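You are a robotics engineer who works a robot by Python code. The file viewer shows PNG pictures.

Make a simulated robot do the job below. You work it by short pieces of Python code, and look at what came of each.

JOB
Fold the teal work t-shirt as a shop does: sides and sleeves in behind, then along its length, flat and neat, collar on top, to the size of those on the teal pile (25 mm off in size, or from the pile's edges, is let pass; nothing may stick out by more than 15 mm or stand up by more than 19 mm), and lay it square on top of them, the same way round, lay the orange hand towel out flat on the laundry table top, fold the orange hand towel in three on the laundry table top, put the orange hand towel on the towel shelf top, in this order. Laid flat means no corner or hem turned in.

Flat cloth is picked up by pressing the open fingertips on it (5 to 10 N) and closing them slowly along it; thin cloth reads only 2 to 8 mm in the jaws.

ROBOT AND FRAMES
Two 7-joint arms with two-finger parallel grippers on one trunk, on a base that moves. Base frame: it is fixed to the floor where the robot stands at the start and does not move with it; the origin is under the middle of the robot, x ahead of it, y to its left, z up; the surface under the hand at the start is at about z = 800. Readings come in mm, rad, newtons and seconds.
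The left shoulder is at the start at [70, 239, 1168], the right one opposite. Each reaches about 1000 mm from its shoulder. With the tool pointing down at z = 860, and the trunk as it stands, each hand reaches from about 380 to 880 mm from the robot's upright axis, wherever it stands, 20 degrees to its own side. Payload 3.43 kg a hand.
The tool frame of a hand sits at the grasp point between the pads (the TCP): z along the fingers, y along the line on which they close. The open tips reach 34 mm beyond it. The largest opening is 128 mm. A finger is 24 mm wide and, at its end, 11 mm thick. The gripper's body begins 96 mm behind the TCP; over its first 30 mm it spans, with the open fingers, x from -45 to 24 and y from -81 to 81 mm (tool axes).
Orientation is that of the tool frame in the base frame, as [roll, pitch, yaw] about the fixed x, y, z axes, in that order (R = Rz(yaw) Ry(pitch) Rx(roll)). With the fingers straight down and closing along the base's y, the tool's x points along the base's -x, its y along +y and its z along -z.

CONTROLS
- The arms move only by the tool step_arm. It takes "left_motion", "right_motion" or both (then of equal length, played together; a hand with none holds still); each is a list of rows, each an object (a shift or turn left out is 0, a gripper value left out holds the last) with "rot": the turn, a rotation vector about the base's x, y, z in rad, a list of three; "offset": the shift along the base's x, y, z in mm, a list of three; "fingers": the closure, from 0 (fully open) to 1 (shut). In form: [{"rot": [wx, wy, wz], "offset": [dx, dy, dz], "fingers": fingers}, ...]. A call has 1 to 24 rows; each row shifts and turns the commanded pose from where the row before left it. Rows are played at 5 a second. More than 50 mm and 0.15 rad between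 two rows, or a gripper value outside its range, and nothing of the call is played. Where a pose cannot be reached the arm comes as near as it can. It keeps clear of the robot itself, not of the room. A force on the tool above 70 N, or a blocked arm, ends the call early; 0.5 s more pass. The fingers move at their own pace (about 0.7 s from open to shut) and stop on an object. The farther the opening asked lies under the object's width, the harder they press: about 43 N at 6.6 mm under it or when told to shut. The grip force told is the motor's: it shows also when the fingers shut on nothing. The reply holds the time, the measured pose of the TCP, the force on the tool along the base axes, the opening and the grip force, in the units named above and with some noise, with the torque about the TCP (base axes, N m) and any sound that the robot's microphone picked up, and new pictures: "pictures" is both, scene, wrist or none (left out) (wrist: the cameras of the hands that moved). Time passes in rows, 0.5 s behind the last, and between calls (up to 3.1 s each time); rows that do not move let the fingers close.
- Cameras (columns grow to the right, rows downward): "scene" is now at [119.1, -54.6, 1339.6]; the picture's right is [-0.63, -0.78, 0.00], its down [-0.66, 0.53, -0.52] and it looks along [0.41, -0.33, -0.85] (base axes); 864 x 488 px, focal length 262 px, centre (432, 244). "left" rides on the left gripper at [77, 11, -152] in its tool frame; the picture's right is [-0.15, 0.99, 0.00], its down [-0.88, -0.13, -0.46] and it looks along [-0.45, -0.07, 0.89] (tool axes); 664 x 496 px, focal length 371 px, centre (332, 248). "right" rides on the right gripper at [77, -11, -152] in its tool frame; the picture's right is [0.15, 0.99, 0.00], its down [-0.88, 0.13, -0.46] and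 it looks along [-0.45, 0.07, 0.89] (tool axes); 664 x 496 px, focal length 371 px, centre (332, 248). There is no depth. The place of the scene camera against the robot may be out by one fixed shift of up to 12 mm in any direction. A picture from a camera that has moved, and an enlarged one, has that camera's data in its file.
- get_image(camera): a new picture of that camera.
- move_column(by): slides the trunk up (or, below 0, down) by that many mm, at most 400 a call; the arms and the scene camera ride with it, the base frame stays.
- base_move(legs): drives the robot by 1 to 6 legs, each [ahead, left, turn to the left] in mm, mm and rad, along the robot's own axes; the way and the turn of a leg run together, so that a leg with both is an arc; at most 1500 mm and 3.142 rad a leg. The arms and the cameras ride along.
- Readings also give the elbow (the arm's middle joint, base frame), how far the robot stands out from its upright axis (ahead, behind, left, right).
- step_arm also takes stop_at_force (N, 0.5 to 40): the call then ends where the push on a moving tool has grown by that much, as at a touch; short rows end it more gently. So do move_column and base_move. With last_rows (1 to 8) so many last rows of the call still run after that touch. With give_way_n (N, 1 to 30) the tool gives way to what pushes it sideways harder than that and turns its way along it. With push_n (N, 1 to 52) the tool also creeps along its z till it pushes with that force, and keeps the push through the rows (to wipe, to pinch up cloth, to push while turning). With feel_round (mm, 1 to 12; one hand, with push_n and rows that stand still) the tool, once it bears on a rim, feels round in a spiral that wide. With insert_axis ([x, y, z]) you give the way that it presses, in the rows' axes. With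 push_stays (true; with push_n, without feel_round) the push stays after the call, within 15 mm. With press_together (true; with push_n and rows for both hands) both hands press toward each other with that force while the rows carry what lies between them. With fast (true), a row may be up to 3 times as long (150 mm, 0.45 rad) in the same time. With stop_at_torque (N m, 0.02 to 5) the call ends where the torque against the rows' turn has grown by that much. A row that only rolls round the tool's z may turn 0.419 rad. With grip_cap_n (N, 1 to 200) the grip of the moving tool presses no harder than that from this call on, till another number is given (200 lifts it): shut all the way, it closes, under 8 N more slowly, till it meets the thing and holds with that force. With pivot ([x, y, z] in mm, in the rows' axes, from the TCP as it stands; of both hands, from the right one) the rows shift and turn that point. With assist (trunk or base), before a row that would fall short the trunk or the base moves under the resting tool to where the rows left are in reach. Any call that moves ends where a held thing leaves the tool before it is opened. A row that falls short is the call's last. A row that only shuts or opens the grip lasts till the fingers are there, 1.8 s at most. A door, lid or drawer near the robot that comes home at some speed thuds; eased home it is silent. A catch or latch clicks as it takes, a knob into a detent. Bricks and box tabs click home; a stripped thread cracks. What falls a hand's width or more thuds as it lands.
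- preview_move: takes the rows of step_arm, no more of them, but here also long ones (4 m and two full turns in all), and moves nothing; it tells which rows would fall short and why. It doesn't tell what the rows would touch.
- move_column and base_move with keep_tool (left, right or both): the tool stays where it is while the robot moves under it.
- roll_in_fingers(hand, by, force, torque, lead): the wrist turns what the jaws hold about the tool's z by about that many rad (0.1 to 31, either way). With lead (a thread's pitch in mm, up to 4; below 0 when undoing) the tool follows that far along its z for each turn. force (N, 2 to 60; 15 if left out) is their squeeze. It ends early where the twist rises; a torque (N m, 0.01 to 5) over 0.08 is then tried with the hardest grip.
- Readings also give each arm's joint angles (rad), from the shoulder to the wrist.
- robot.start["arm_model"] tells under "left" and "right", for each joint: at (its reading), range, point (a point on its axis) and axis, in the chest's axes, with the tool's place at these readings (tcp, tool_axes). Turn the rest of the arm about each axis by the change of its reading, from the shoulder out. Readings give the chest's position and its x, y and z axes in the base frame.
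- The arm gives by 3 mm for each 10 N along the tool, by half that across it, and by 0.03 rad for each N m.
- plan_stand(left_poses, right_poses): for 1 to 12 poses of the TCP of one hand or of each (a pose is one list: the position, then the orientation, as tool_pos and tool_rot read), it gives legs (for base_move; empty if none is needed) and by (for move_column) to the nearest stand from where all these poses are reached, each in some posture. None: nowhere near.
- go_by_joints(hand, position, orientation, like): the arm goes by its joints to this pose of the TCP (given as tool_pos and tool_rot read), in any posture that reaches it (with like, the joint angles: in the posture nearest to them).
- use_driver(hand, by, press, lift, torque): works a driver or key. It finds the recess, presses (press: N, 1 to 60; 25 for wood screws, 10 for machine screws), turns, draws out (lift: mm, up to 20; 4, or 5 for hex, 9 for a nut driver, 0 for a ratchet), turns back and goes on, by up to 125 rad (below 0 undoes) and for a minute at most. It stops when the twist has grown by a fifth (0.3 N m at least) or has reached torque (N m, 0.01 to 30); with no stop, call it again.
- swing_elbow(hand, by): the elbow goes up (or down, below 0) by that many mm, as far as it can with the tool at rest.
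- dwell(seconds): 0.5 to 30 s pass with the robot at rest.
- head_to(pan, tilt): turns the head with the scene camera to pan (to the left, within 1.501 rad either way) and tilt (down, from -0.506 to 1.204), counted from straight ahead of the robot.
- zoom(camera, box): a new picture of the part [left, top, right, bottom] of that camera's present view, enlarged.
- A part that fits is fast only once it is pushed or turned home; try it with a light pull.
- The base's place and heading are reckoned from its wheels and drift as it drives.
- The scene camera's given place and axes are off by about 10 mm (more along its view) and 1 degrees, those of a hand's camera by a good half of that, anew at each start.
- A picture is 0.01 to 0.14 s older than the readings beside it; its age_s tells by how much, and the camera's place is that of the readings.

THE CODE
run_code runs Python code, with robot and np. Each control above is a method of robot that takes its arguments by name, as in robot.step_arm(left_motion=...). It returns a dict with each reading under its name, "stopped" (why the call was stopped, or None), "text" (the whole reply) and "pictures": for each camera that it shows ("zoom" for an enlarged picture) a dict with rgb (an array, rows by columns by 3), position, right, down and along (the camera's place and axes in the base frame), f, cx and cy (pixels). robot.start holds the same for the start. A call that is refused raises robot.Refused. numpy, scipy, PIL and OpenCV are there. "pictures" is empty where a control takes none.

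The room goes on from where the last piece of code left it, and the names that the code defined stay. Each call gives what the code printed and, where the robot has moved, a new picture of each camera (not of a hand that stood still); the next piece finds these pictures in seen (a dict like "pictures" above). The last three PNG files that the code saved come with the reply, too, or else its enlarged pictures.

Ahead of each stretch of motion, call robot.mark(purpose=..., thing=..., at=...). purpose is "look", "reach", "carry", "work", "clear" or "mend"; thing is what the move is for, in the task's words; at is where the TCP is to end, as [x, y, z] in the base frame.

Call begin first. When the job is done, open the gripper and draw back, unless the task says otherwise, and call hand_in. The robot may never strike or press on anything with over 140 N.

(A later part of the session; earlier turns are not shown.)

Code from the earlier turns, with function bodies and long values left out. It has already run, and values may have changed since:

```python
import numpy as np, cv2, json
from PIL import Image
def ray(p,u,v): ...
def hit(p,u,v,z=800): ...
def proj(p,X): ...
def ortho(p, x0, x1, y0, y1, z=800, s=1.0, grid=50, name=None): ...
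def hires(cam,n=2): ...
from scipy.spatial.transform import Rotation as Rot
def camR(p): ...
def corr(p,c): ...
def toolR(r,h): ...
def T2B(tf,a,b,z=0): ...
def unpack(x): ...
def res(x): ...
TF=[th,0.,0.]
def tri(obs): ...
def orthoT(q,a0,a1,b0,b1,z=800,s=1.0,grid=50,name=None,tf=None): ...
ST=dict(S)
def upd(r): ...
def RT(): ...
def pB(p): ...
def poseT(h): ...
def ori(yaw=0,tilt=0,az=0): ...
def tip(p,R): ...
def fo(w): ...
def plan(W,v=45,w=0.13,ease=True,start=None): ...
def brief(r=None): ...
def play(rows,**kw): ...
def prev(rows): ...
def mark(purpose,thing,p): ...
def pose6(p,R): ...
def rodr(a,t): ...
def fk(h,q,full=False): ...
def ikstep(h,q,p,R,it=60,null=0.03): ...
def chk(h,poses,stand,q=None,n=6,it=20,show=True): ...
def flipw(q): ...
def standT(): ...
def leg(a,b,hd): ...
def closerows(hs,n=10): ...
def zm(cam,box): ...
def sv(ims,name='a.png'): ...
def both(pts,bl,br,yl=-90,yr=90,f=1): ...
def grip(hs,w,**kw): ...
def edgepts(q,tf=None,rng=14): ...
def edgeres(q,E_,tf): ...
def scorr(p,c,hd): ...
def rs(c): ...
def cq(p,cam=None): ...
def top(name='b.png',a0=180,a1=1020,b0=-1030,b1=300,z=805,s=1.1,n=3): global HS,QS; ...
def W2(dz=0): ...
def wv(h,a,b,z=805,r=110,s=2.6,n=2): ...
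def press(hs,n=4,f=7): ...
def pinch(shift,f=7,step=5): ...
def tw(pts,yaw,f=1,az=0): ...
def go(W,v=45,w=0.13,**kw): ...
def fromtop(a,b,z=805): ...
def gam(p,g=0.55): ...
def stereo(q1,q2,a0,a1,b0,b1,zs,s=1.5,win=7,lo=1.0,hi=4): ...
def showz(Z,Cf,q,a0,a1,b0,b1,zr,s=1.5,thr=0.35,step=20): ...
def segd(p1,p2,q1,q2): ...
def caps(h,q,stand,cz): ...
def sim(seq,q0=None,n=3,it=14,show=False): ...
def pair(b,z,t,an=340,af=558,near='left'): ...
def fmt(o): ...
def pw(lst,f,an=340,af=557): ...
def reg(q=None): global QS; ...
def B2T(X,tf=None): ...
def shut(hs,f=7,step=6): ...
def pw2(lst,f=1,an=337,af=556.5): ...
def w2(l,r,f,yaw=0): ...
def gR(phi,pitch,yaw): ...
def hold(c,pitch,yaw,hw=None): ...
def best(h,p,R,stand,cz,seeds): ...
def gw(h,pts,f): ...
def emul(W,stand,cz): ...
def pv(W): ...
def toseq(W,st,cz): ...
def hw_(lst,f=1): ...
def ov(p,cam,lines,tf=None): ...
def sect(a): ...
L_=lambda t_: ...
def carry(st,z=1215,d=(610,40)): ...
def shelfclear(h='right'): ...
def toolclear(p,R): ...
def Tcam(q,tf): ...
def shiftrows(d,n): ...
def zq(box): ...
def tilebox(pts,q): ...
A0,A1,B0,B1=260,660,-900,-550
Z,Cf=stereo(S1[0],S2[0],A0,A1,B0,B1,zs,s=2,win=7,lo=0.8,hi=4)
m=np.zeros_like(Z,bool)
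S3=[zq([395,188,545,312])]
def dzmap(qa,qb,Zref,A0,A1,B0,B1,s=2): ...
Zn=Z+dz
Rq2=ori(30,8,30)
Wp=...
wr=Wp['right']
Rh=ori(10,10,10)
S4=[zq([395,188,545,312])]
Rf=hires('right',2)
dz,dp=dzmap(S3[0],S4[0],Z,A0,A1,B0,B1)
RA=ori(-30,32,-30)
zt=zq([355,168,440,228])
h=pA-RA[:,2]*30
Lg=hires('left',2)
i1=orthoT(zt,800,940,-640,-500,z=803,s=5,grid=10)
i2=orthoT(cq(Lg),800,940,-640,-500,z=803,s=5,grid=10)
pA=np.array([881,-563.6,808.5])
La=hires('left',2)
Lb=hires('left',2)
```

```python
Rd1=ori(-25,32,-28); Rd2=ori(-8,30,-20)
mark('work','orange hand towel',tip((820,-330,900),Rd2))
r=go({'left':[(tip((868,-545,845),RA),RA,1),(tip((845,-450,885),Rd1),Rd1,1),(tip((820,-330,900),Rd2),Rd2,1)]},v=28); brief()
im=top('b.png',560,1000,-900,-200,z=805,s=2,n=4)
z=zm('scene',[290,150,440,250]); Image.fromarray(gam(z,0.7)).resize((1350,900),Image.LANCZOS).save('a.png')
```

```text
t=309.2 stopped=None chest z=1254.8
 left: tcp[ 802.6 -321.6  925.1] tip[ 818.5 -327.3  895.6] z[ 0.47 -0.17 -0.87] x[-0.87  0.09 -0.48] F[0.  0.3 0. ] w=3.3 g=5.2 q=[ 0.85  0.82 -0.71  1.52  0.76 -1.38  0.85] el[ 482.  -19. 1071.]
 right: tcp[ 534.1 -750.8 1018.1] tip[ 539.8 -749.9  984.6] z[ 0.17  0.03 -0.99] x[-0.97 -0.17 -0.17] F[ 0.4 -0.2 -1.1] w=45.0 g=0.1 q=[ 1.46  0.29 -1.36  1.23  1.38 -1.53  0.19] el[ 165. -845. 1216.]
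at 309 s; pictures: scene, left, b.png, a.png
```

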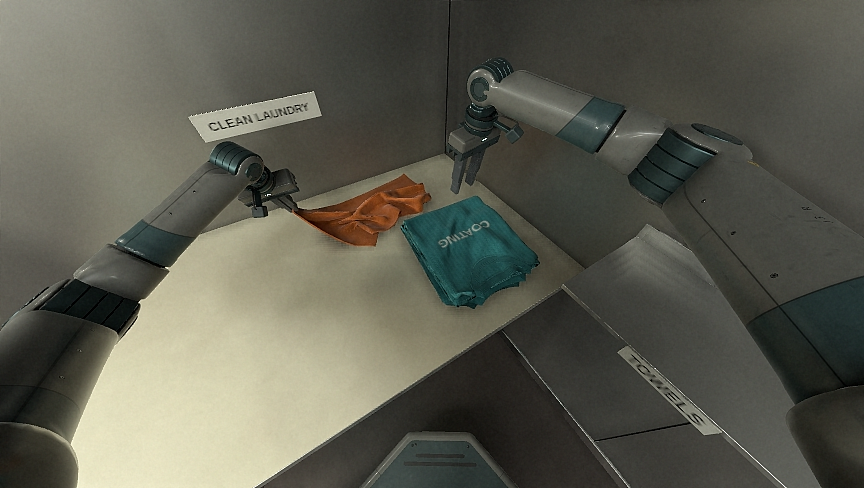

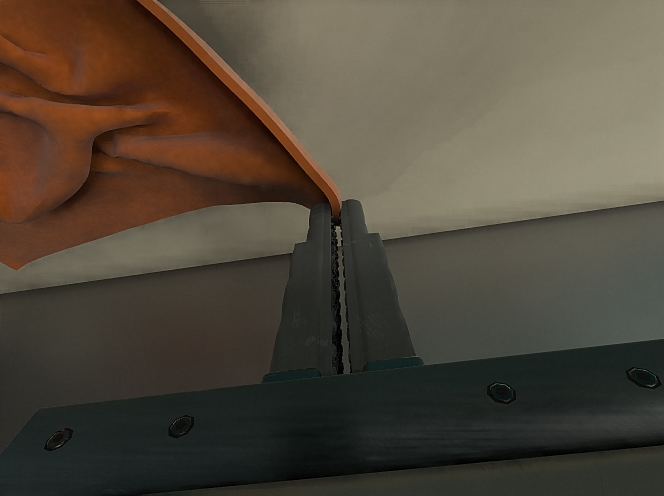

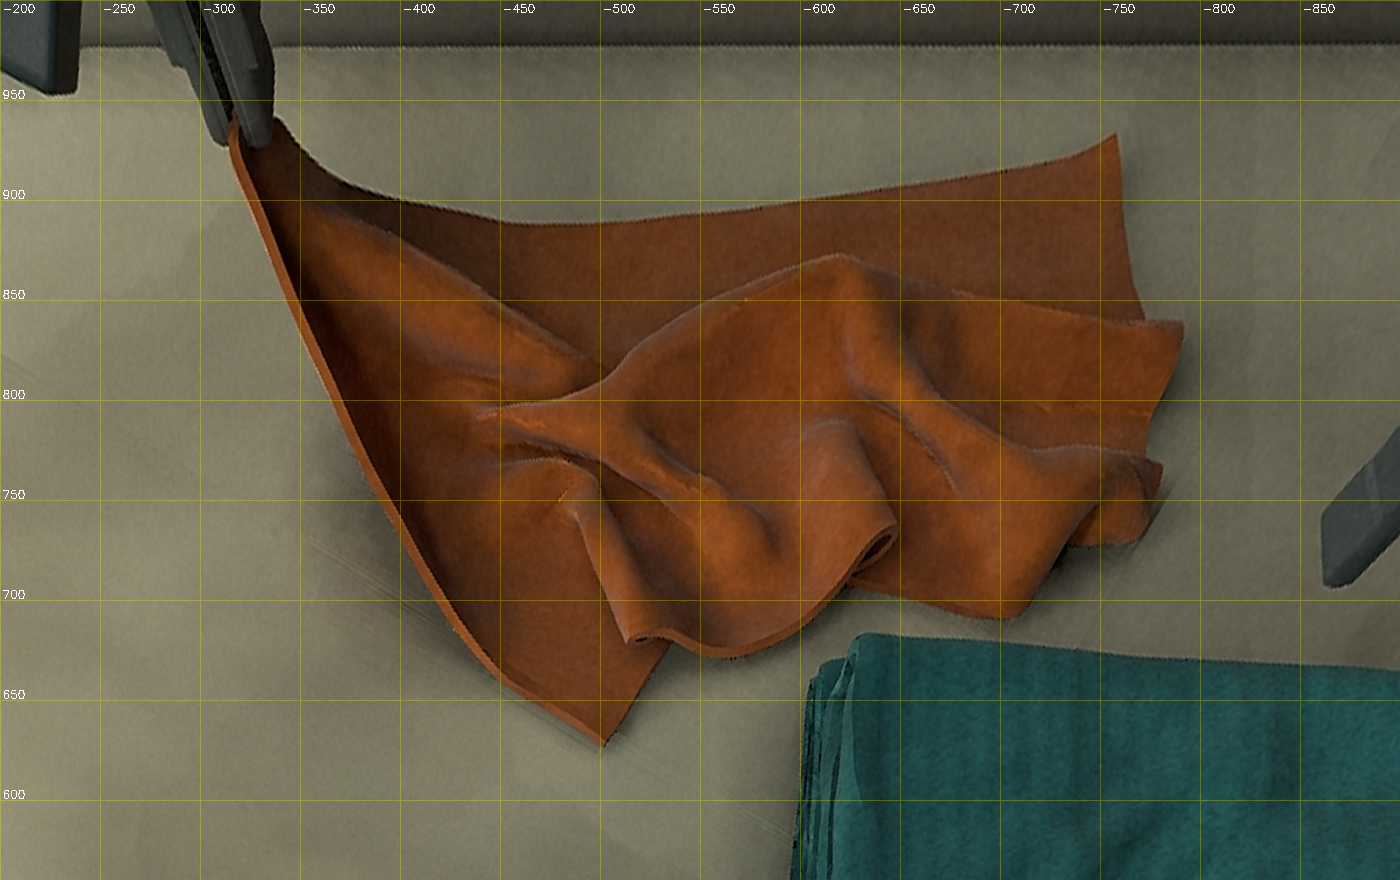

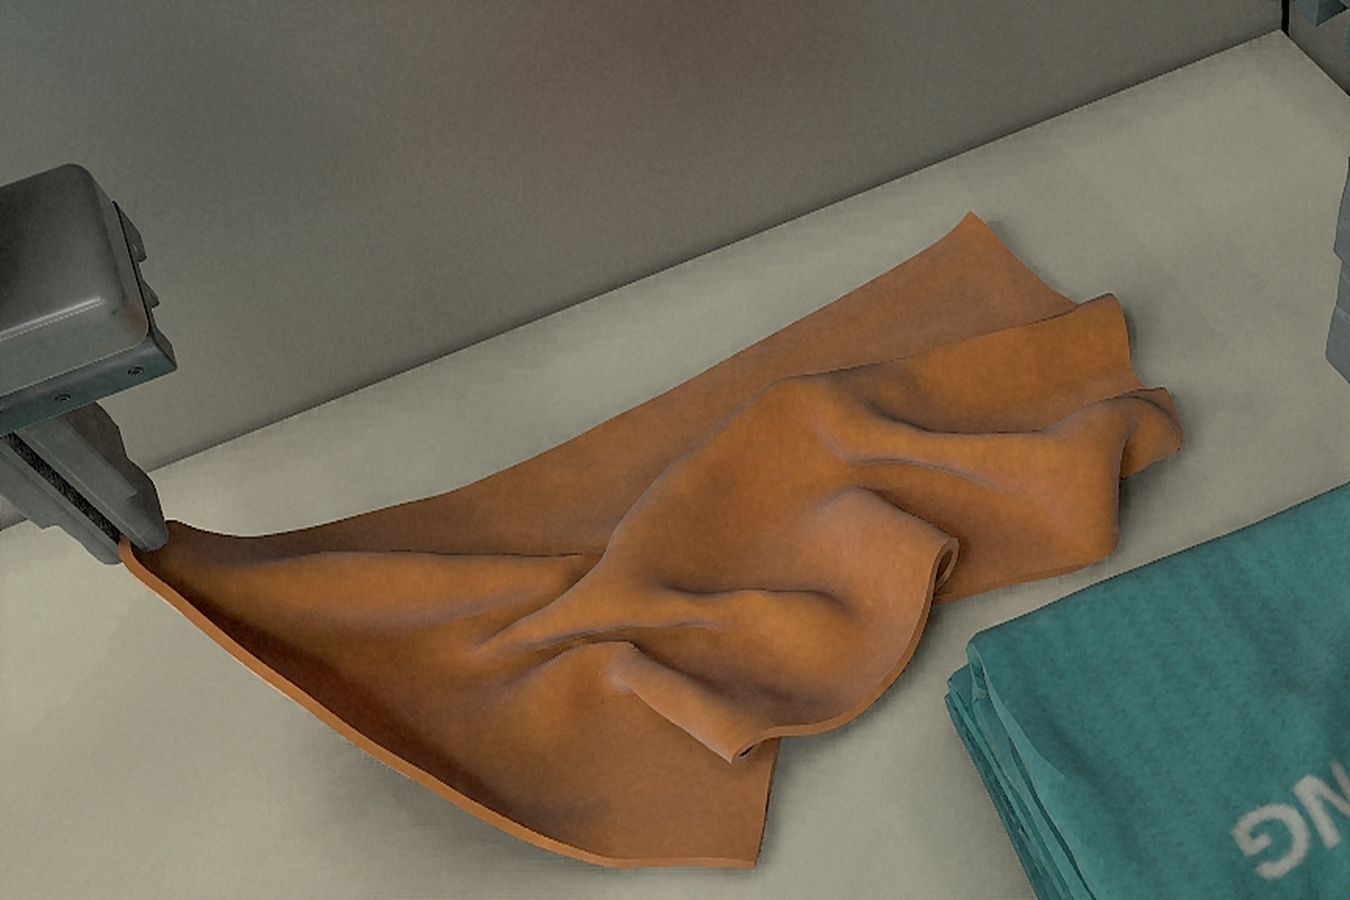

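```python
st=standT(); cz=ST['chest position'][2]; pl,Rl=poseT('left')
RB=ori(-77); RBh=ori(-55,10,0)
def P(p,R): return (tip(p,R),R)
for fin in [(-60,-210,0.0),(-90,-200,0.0)]:
    seq=[(st,cz,{'left':(pl,Rl),'right':P((595,-560,915),RBh)})]
    for u in (0.33,0.66,1): seq.append((st+(np.array(fin)-st)*u,cz,{'left':(pl,Rl),'right':P((595,-560,915),RBh)}))
    seq.append((fin,cz,{'left':(pl,Rl),'right':P((641,-499,803),RB)}))
    o,qB=sim(seq,show=True)
    b0=fin[1]
    def two(a,z,hw,yaw,t,az):
        RL_=ori(yaw,t,-az); RR_=ori(-yaw,t,az); return {'left':P((a,b0+hw,z),RL_),'right':P((a,b0-hw,z),RR_)}
    for c2 in (1255,1310,1360):
        L1_=ori(35,45,-25); R1_=ori(-75,35,15)
        seq=[(fin,cz,{'left':P((830,-230,1050),L1_),'right':P((720,-450,1020),R1_)}),
             (fin,cz,two(850,1320,129,80,65,20)),(fin,cz,two(600,1040,129,75,45,25)),(fin,c2,two(460,900,129,65,25,35)),(fin,c2,two(315,808,129,55,5,35)),
             (fin,c2,two(310,803,138,45,0,0)),(fin,c2,two(470,960,130,45,0,0)),(fin,c2,two(620,812,130,45,0,0)),(fin,c2,two(720,880,130,0,15,20)),(fin,c2,two(790,808,138,-45,30,45))]
        print(fin,c2,fmt(sim(seq,q0=qB)[0]))
```

```text
[ -73.43 -303.14   -0.56] 1254.8 (0, np.float64(0.34), 'r2', 152) elbows [ 496.   -8. 1104.] [ 248. -715. 1194.] [ 1.   0.9 -0.9  1.5  0.8 -1.3  0.9] [ 1.4 -0.1 -1.5  1.1  1.3 -1.4  1.5]
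[ -69.   -272.4    -0.38] 1254.8 (0, np.float64(0.62), 'r6', 152) elbows [ 487.  -14. 1116.] [ 268. -748. 1200.] [ 1.2  0.6 -1.1  1.3  0.9 -1.2  0.9] [ 1.4  0.3 -1.5  1.3  1.3 -1.4  1.7]
[ -64.57 -241.67   -0.19] 1254.8 (0, np.float64(0.61), 'l2', 152) elbows [ 461.  -36. 1132.] [ 282. -767. 1203.] [ 1.3  0.2 -1.2  1.   0.9 -1.2  0.8] [ 1.4  0.6 -1.5  1.5  1.3 -1.4  1.7]
[ -60. -210.    0.] 1254.8 (0, np.float64(0.16), 'l2', 152) elbows [ 409. -102. 1167.] [ 286. -772. 1205.] [ 1.3 -0.2 -1.3  0.4  1.  -1.   0.6] [ 1.4  0.9 -1.5  1.7  1.3 -1.4  1.8]
[ -60. -210.    0.] 1254.8 (0, np.float64(0.16), 'l2', 82) elbows [ 409. -102. 1167.] [ 358. -671. 1139.] [ 1.3 -0.2 -1.3  0.4  1.  -1.   0.6] [ 1.2  0.6 -1.5  1.3  1.3 -1.4  2. ]
(-60, -210, 0.0) 1255 [(0, 0.6, 'l2', 133), (0, 0.75, 'l6', 170), (0, 0.33, 'r4', 167), (0, 0.2, 'r4', 153), (0, 0.12, 'r4', 90), (0, 0.16, 'r4', 107), (0, 0.51, 'r4', 91), (0, 0.61, 'l6', 91), (0, 0.73, 'l6', 105), (0, 0.77, 'l2', 217)]
(-60, -210, 0.0) 1310 [(0, 0.6, 'l2', 133), (0, 0.75, 'l6', 170), (0, 0.33, 'r4', 167), (0, 0.26, 'r4', 153), (0, 0.21, 'r4', 90), (0, 0.26, 'r4', 107), (0, 0.52, 'l6', 91), (0, 0.65, 'l6', 91), (0, 0.78, 'l6', 105), (0, 0.7, 'l2', 217)]
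(-60, -210, 0.0) 1360 [(0, 0.6, 'l2', 133), (0, 0.75, 'l6', 170), (0, 0.33, 'r4', 167), (0, 0.33, 'r4', 153), (0, 0.31, 'r4', 90), (0, 0.36, 'r4', 107), (0, 0.51, 'l6', 91), (0, 0.69, 'l6', 91), (0, 0.75, 'l2', 105), (0, 0.5, 'r4', 217)]
[ -73.43 -303.14   -0.56] 1254.8 (0, np.float64(0.34), 'r2', 152) elbows [ 496.   -8. 1104.] [ 248. -715. 1194.] [ 1.   0.9 -0.9  1.5  0.8 -1.3  0.9] [ 1.4 -0.1 -1.5  1.1  1.3 -1.4  1.5]
[ -78.9  -269.1    -0.38] 1254.8 (0, np.float64(0.62), 'r6', 152) elbows [ 479.  -21. 1117.] [ 262. -739. 1200.] [ 1.2  0.5 -1.1  1.2  0.9 -1.2  0.9] [ 1.4  0.3 -1.5  1.3  1.3 -1.4  1.6]
[ -84.37 -235.07   -0.19] 1254.8 (0, np.float64(0.55), 'l2', 152) elbows [ 441.  -56. 1139.] [ 270. -751. 1202.] [ 1.3  0.1 -1.2  0.8  0.9 -1.1  0.7] [ 1.4  0.6 -1.5  1.5  1.3 -1.4  1.7]
[ -90. -200.    0.] 1254.8 (29, np.float64(0.11), 'l2', 147) elbows [ 372. -112. 1171.] [ 270. -750. 1204.] [ 1.3 -0.3 -1.3  0.3  1.  -1.   0.5] [ 1.4  0.9 -1.5  1.6  1.3 -1.4  1.7]
[ -90. -200.    0.] 1254.8 (29, np.float64(0.11), 'l2', 64) elbows [ 373. -111. 1172.] [ 341. -639. 1139.] [ 1.3 -0.3 -1.3  0.3  1.  -1.   0.5] [ 1.2  0.6 -1.5  1.1  1.4 -1.4  1.9]
(-90, -200, 0.0) 1255 [(0, 0.53, 'l2', 133), (0, 0.73, 'l2', 170), (0, 0.43, 'r4', 167), (0, 0.29, 'r4', 153), (0, 0.19, 'r4', 90), (0, 0.24, 'r4', 107), (0, 0.53, 'l6', 91), (0, 0.61, 'l6', 91), (0, 0.74, 'l6', 105), (0, 0.62, 'r4', 217)]
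(-90, -200, 0.0) 1310 [(0, 0.53, 'l2', 133), (0, 0.73, 'l2', 170), (0, 0.43, 'r4', 167), (0, 0.34, 'r4', 153), (0, 0.28, 'r4', 90), (0, 0.33, 'r4', 107), (0, 0.53, 'l6', 91), (0, 0.65, 'l6', 91), (0, 0.72, 'l2', 105), (0, 0.35, 'r4', 217)]
(-90, -200, 0.0) 1360 [(0, 0.53, 'l2', 133), (0, 0.73, 'l2', 170), (0, 0.43, 'r4', 167), (0, 0.42, 'l4', 153), (0, 0.36, 'l6', 90), (0, 0.42, 'l6', 107), (0, 0.52, 'l6', 91), (0, 0.67, 'l2', 91), (0, 0.68, 'l2', 105), (20, 0.23, 'r4', 210)]
at 309 s; pictures: none, as the robot has not moved
```

```python
mark('reach','orange hand towel',tip((641,-499,803),RB))
r=go({'right':[(tip((595,-555,920),RBh),RBh,fo(42))]},v=42,w=0.14)
r=upd(robot.base_move(legs=[leg(-58,-232,0.0)],keep_tool='both')); print(r['stopped'], standT())
HS=hires('scene',3); QS=cq(HS); TF[:]=list(reg(QS)); print(standT()); brief(); shelfclear()
orthoT(QS,500,1000,-900,-200,z=803,s=2,grid=50,name='b.png');
```

```text
None [ -59.588 -234.067   -0.024]
reg [  0.148 -10.087  -3.838] {'front': (37, -0.8), 'back': (26, 1.8), 'left': (12, -1.0), 'right': (24, 0.4)}
[ -57.079 -236.37    -0.01 ]
t=316.8 stopped=None chest z=1255.2
 left: tcp[ 805.5 -337.   925.5] tip[ 821.2 -342.7  895.9] z[ 0.46 -0.17 -0.87] x[-0.87  0.11 -0.48] F[-0.5  1.   0.7] w=3.3 g=4.9 q=[ 1.22 -0.16 -0.96  0.66  0.65 -1.17  0.57] el[ 415.  -98. 1128.]
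 right: tcp[ 587.7 -567.2  952.8] tip[ 593.8 -567.1  919.4] z[ 0.18  0.   -0.98] x[-0.55  0.83 -0.1 ] F[ 1.1  0.4 -0.6] w=42.0 g=0.1 q=[ 1.21  0.88 -1.23  1.78  1.22 -1.55  1.8 ] el[ 290. -791. 1162.]
clear of (shelf, wall): [(142, 138), (157, 148), (378, 381), (335, 350), (391, 398), (405, 407)]
at 317 s; pictures: scene, right, left, b.png
```

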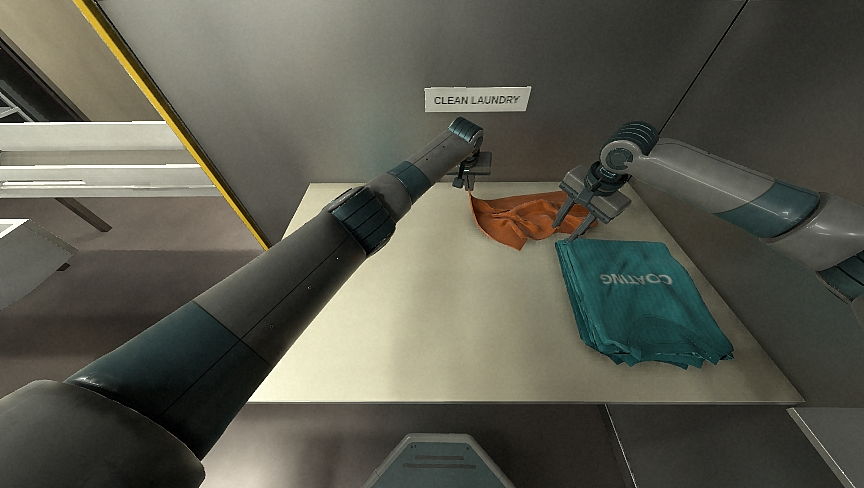

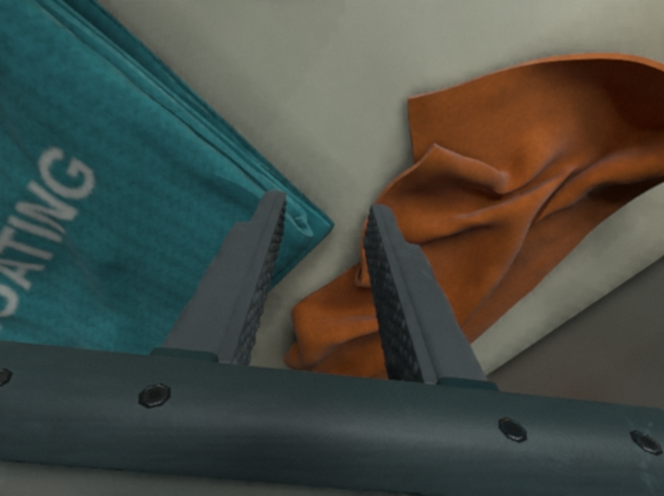

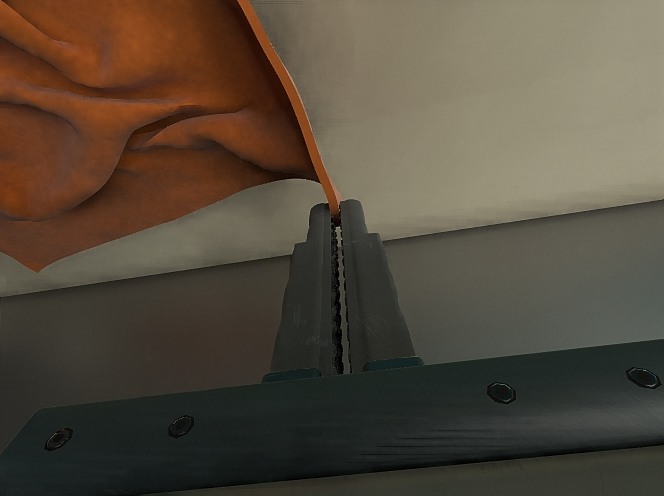

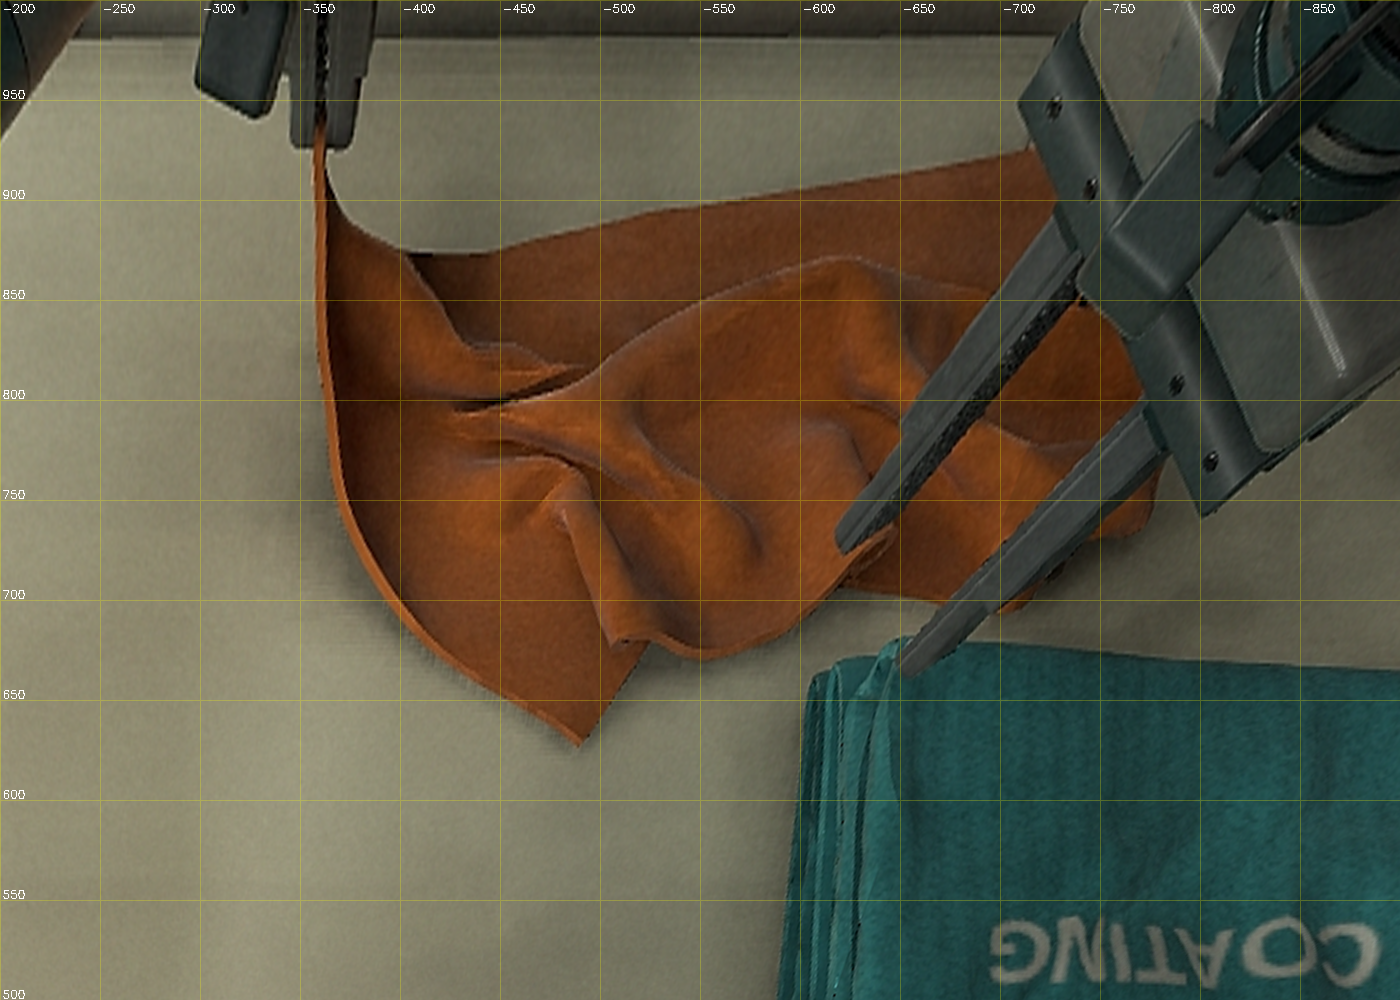

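```python
Rg=hires('right',2)
i1=orthoT(QS,580,720,-560,-420,z=803,s=5,grid=10); i2=orthoT(cq(Rg),580,720,-560,-420,z=803,s=5,grid=10)
sv([gam({'rgb':i1},0.7),gam({'rgb':i2},0.7)],'a.png')
TFold=[0.16235403731686104,-10.911967734411402,-5.183585409218402]
def retf(q,tf0,d=(0,0,0)):
    """a picture taken under an older table frame, put into the present one"""
    R0_=Rot.from_euler('z',-tf0[0]).as_matrix(); R1_=Rot.from_euler('z',TF[0]).as_matrix(); p=dict(q)
    pT=R0_@np.array(q['position'])-np.array([tf0[1],tf0[2],0])+np.array(d)
    p['position']=R1_@(pT+np.array([TF[1],TF[2],0]))
    for k in('right','down','along'): p[k]=R1_@R0_@np.array(q[k])
    return p
S5=zq([550,232,740,372])
best=[]
for da in np.arange(-9,9.1,3):
  for db in (0,):
    Z_,C_=stereo(retf(S4[0],TFold,(da,db,0)),S5,320,600,-850,-610,np.arange(800,930,4.),s=1,win=7,lo=0.8,hi=4); best.append((round(float(C_.mean()),3),da,db,np.median(Z_)))
print(best)
```

```text
[(0.375, np.float64(-9.0), 0, np.float64(860.0)), (0.417, np.float64(-6.0), 0, np.float64(860.0)), (0.452, np.float64(-3.0), 0, np.float64(860.0)), (0.795, np.float64(0.0), 0, np.float64(864.0)), (0.49, np.float64(3.0), 0, np.float64(868.0)), (0.431, np.float64(6.0), 0, np.float64(864.0)), (0.367, np.float64(9.0), 0, np.float64(872.0))]
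at 317 s; pictures: a.png
```

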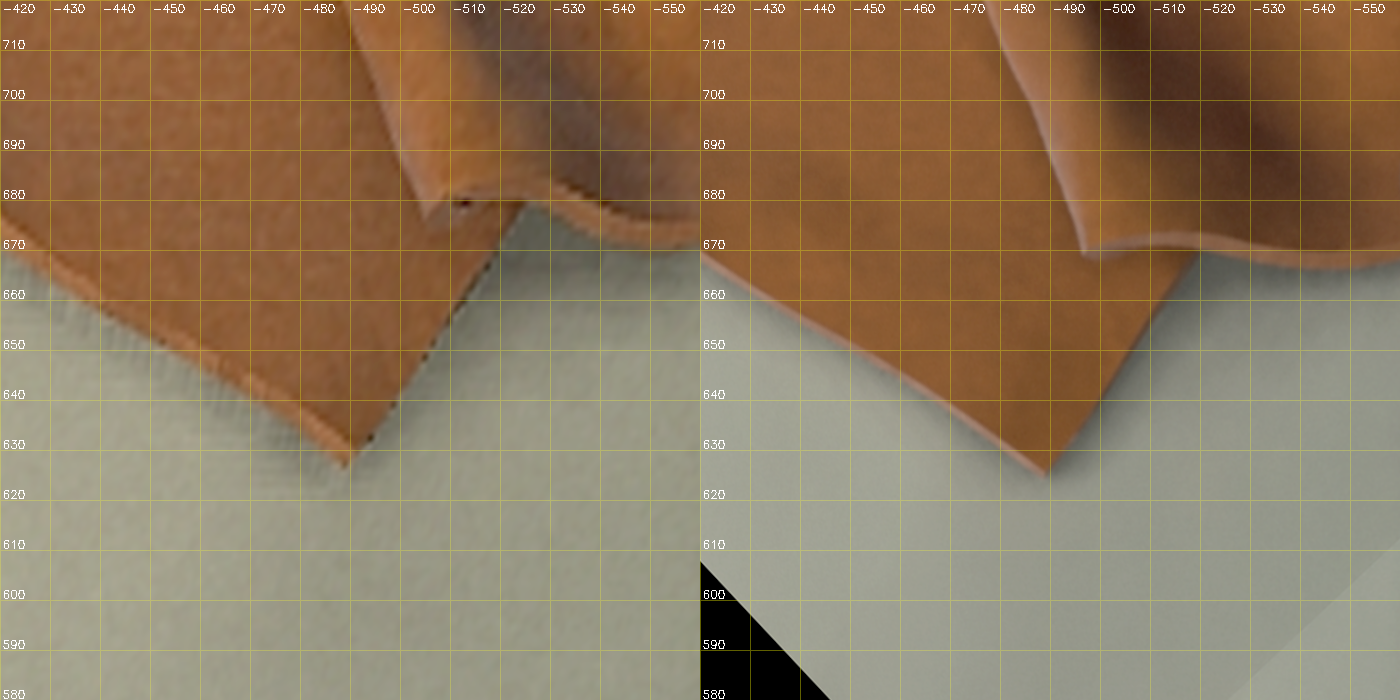

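```python
Z5,C5=stereo(retf(S4[0],TFold),S5,A0,A1,B0,B1,np.arange(825,900,0.5),s=2,win=5,lo=0.7,hi=3.5)
Image.fromarray(showz(Z5,C5,S5,A0,A1,B0,B1,(840,885),s=2,thr=0.35)).save('a.png')
print(np.percentile(Z5[m&(C5>0.5)],[1,5,25,50,75,95,99,99.9]))
```

```text
[843.5   846.5   856.    863.5   866.5   870.    873.5   876.354]
at 317 s; pictures: a.png
```

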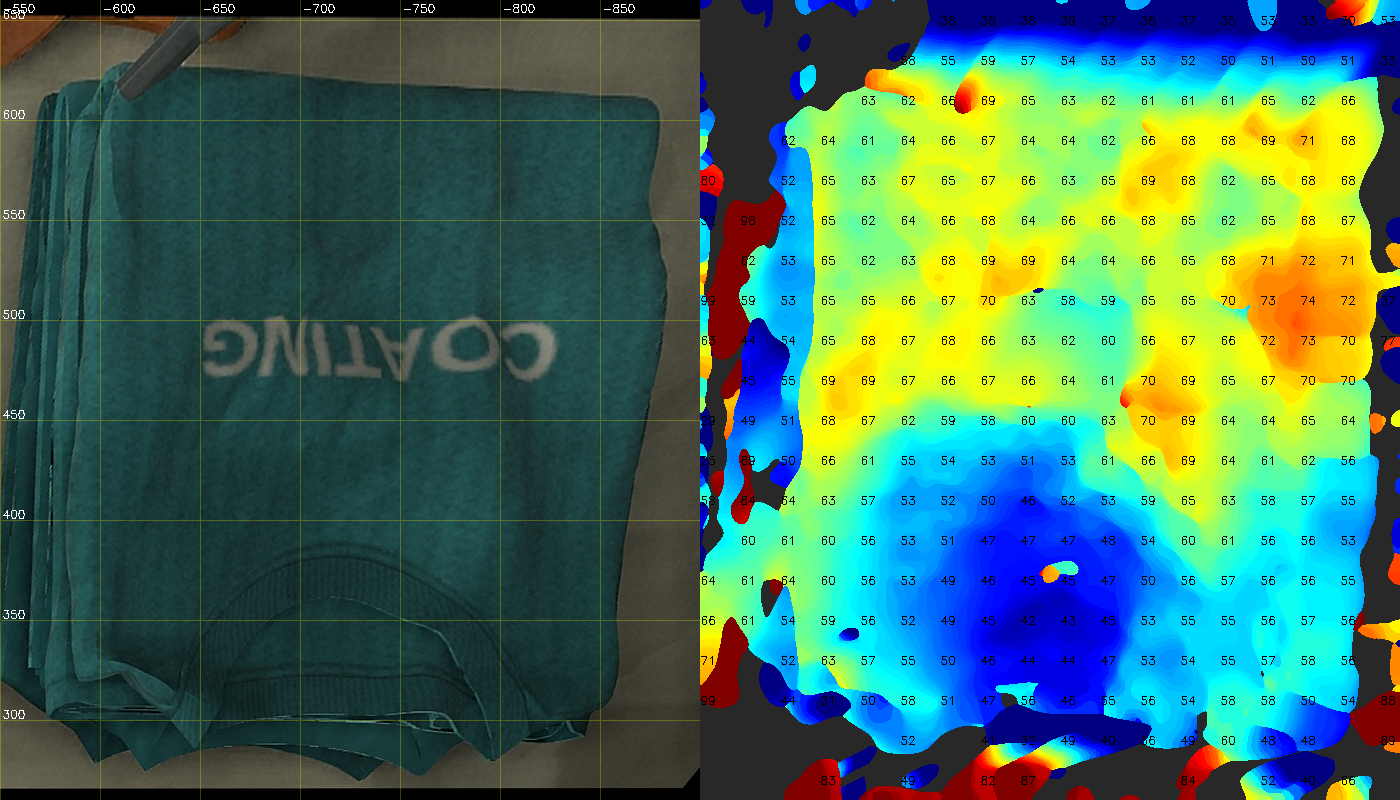

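```python
RB=ori(-78); pBc=np.array([637.7,-486.5,804])
mark('reach','orange hand towel',tip(pBc,RB))
W={'right':[(tip((628,-505,885),ori(-70,4,0)),ori(-70,4,0),fo(38)),(tip(pBc+[0,0,30],RB),RB,fo(38)),(tip(pBc+[0,0,3],RB),RB,fo(38))]}
pl,Rl=poseT('left'); print(fmt(sim(toseq({'left':[(pl,Rl,1)]*3,'right':W['right']},standT(),ST['chest position'][2]))[0]))
r=go(W,v=28)
r=press(['right'],n=4,f=7); brief()
Ra=hires('right',2)
r=pinch({'right':np.array([0.978,0.208])*6},f=7); brief()
Rb=hires('right',2)
sv([gam(Ra,0.7)[150:750,300:1000],gam(Rb,0.7)[150:750,300:1000]],'a.png')
```

```text
[(0, 0.22, 'l2', 75), (0, 0.22, 'l2', 59), (0, 0.23, 'l2', 61)]
t=320.0 stopped=None chest z=1254.7
 left: tcp[ 804.7 -336.5  926.3] tip[ 820.4 -342.4  896.7] z[ 0.46 -0.17 -0.87] x[-0.87  0.1  -0.48] F[-0.5  1.   0.8] w=3.3 g=5.4 q=[ 1.22 -0.17 -0.96  0.66  0.65 -1.17  0.57] el[ 415.  -99. 1127.]
 right: tcp[ 637.7 -486.   837. ] tip[ 637.9 -485.9  803. ] z[ 0.01  0.   -1.  ] x[-0.21  0.98  0.  ] F[ 0.5 -1.1  8.9] w=38.9 g=0.1 q=[ 1.13  0.56 -1.27  1.33  1.19 -1.53  2.07] el[ 358. -681. 1101.]
t=322.8 stopped=None chest z=1254.6
 left: tcp[ 804.8 -336.7  926. ] tip[ 820.5 -342.5  896.4] z[ 0.46 -0.17 -0.87] x[-0.87  0.1  -0.48] F[-0.8  1.1  0.9] w=3.3 g=5.7 q=[ 1.22 -0.17 -0.96  0.66  0.65 -1.17  0.57] el[ 415.  -99. 1127.]
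 right: tcp[ 643.2 -484.6  837.3] tip[ 643.3 -484.6  803.3] z[ 0. -0. -1.] x[-0.21  0.98 -0.  ] F[-1.4 -1.   6.8] w=4.3 g=14.3 q=[ 1.13  0.54 -1.27  1.3   1.19 -1.53  2.06] el[ 361. -676. 1101.]
at 323 s; pictures: scene, right, a.png
```

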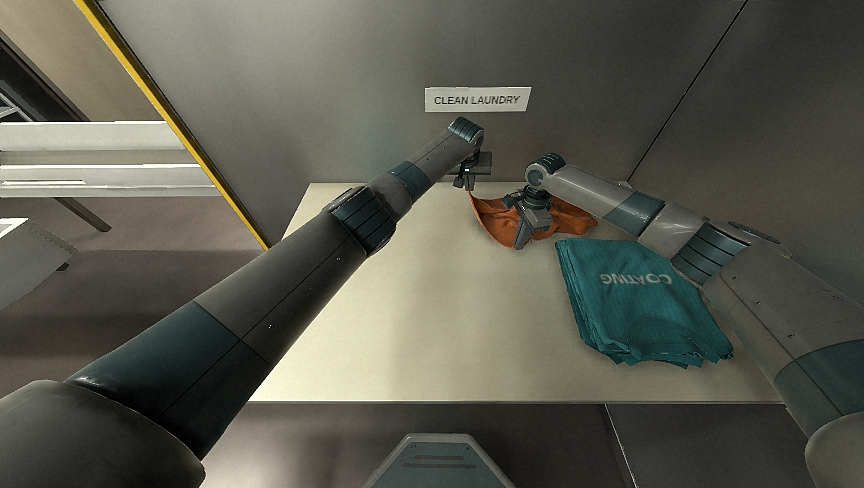

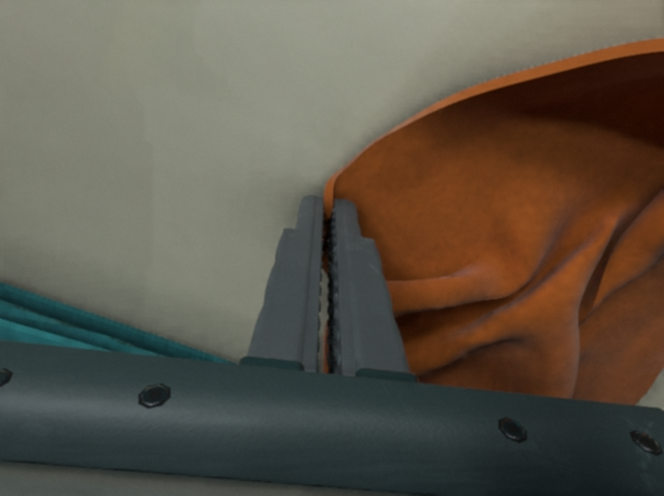

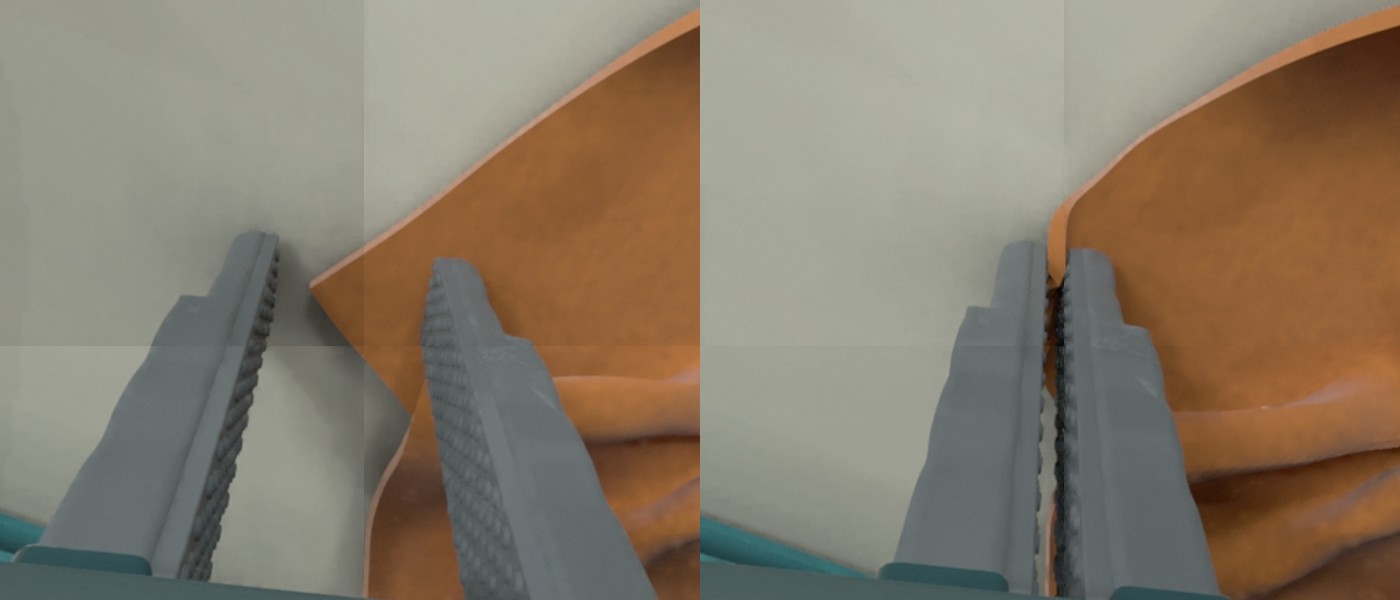

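```python
b0=-235
def two(a,z,hw,yaw,t,az,f=None,bc=None):
    bc=b0 if bc is None else bc
    RL_=ori(yaw,t,-az); RR_=ori(-yaw,t,az); return {'left':(tip((a,bc+hw,z),RL_),RL_,f),'right':(tip((a,bc-hw,z),RR_),RR_,f)}
def Wof(lst): return {h:[w[h] for w in lst] for h in lst[0]}
def Q(p,R,f=None): return (tip(p,R),R,f)
lst=[{'left':Q((818,-320,915),ori(-3,32,-22)),'right':Q((650,-484,850),ori(-78,5,0))},
     {'left':Q((825,-280,1000),ori(20,40,-25)),'right':Q((705,-470,965),ori(-78,25,5))},
     {'left':Q((835,-190,1140),ori(52,54,-23)),'right':Q((785,-420,1130),ori(-79,48,12))},
     two(845,1335,124,80,65,20)]
W=Wof(lst); print(fmt(sim(toseq(W,standT(),ST['chest position'][2]))[0]))
mark('work','orange hand towel',lst[-1]['right'][0])
r=go(W,v=34,w=0.12); brief()
HS=hires('scene',2); Image.fromarray(gam(HS,0.75)[:700,400:1400]).save('a.png')
```

```text
[(0, 0.35, 'l2', 74), (0, 0.54, 'l2', 91), (0, 0.65, 'r6', 123), (0, 0.7, 'l6', 160)]
t=327.8 stopped=None chest z=1255.1
 left: tcp[ 815.9  -98.2 1349.1] tip[ 844.9 -108.7 1334.8] z[ 0.85 -0.31 -0.42] x[-0.27 -0.95  0.16] F[-1.7  1.4  1.2] w=3.3 g=5.7 q=[ 1.3   0.16 -0.28  1.44  0.49 -1.5   1.84] el[ 436.   55. 1172.]
 right: tcp[ 816.4 -368.5 1345.9] tip[ 845.3 -358.  1331.5] z[ 0.85  0.31 -0.42] x[-0.27  0.95  0.15] F[-0.2 -1.1 -0.7] w=3.4 g=10.6 q=[ 1.55  0.45 -0.96  1.41  0.88 -1.15  2.24] el[ 409. -643. 1266.]
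at 329 s; pictures: scene, right, left, a.png
```

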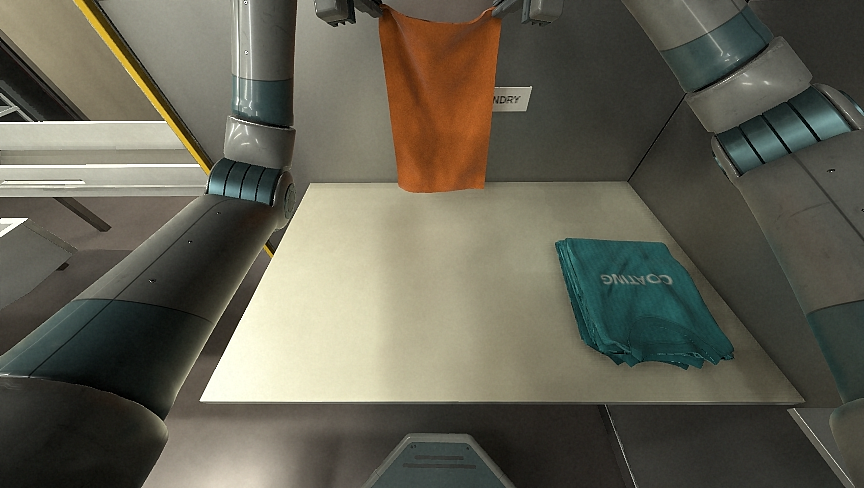

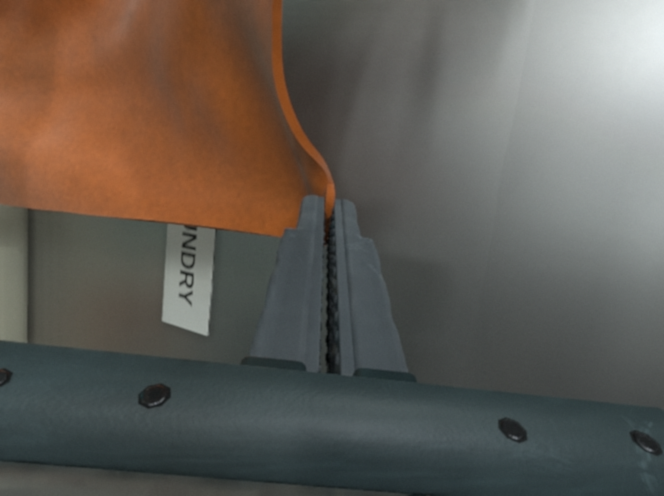

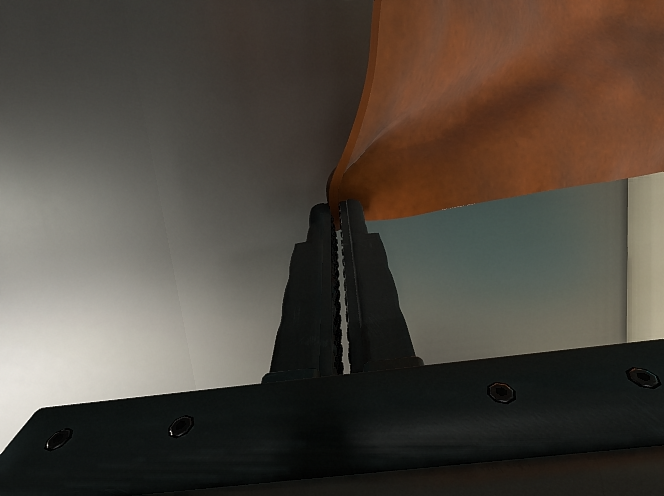

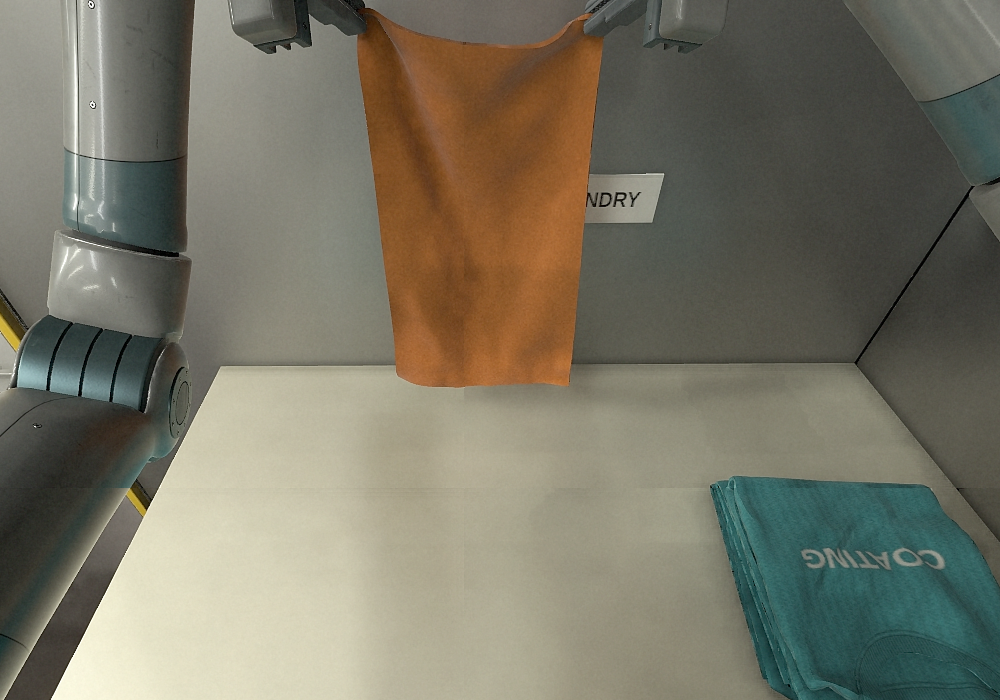

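```python
QS=cq(HS)
def rayT(q,u,v):
    d=np.array(q['along'])+(u-q['cx'])/q['f']*np.array(q['right'])+(v-q['cy'])/q['f']*np.array(q['down'])
    return B2T(q['position']),RT().T@d
def hitA(q,u,v,a):
    o,d=rayT(q,u,v); return o+d*(a-o[0])/d[0]
for uv in [(397,374),(460,387),(569,385),(358,40),(603,40),(490,46),(365,8),(585,15)]:
    print(uv,hitA(QS,uv[0]+400,uv[1],852).round())
```

```text
(397, 374) [ 852. -102.  877.]
(460, 387) [ 852. -210.  849.]
(569, 385) [ 852. -401.  852.]
(358, 40) [ 852. -106. 1318.]
(603, 40) [ 852. -371. 1316.]
(490, 46) [ 852. -249. 1312.]
(365, 8) [ 852. -118. 1343.]
(585, 15) [ 852. -348. 1336.]
at 329 s; pictures: none, as the robot has not moved
```

```python
st=standT()
lay=[two(838,1285,130,80,63,20),two(660,1127,131,78,50,24),two(480,968,131,72,35,30),two(345,845,131,64,22,35),two(308,816,131,60,18,35)]
W=Wof(lay)
for c in (1330,1355,1380):
    print(c,fmt(sim(toseq(W,st,c))[0]), pv(emul(W,st,c))[:200])
    far=Wof([two(620,900,130,0,15,20),two(772,808,138,-45,30,45)]); print('  far',fmt(sim(toseq(far,st,c))[0]))
```

```text
1330 [(0, 0.65, 'l2', 170), (0, 0.43, 'l6', 175), (0, 0.15, 'l4', 168), (0, 0.1, 'l4', 147), (0, 0.11, 'l4', 137)] every row is in reach
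  far [(0, 0.59, 'l6', 105), (0, 0.73, 'r2', 217)]
1355 [(0, 0.65, 'l2', 170), (0, 0.45, 'l6', 175), (0, 0.18, 'l4', 168), (0, 0.15, 'l4', 147), (0, 0.16, 'l4', 137)] every row is in reach
  far [(0, 0.61, 'l6', 105), (0, 0.69, 'r2', 217)]
1380 [(0, 0.64, 'l2', 170), (0, 0.47, 'l4', 175), (0, 0.22, 'l4', 168), (0, 0.21, 'l4', 147), (0, 0.22, 'l4', 137)] every row is in reach
  far [(0, 0.63, 'l6', 105), (0, 0.6, 'r4', 217)]
at 330 s; pictures: scene
```

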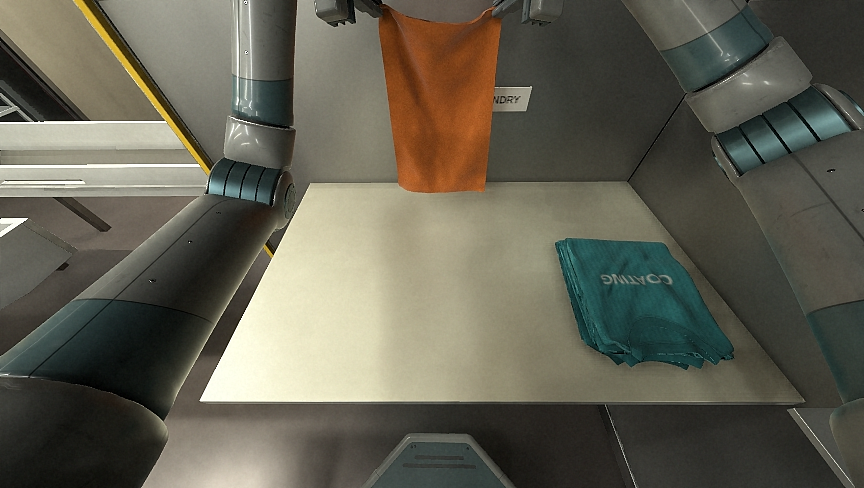

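```python
mark('work','orange hand towel',lay[-1]['right'][0])
r=upd(robot.move_column(by=120,keep_tool='both')); print(r['stopped'])
lay=[two(834,1288,130,80,62,20),two(660,1130,131,77,46,24),two(480,970,131,71,30,30),two(345,845,131,64,20,35),two(310,816,131,60,17,35)]
r=go(Wof(lay[:2]),v=30,w=0.1); brief()
HS=hires('scene',2); Image.fromarray(gam(HS,0.75)[:700,400:1400]).save('a.png')
```

```text
None
t=335.1 stopped=None chest z=1374.6
 left: tcp[ 638.1  -93.9 1154.8] tip[ 660.5 -103.9 1131.2] z[ 0.66 -0.29 -0.69] x[-0.28 -0.95  0.14] F[-0.7  1.4  1.3] w=3.3 g=5.2 q=[ 0.66  0.3  -0.34  2.04  0.52 -1.7   1.97] el[ 298.  113. 1069.]
 right: tcp[ 637.5 -375.8 1153.7] tip[ 659.9 -365.9 1130.1] z[ 0.66  0.29 -0.69] x[-0.28  0.95  0.14] F[-0.3 -0.4 -0.9] w=3.4 g=11.3 q=[ 1.1   0.7  -1.09  2.02  0.76 -1.27  2.53] el[ 325. -734. 1231.]
at 336 s; pictures: scene, right, left, a.png
```

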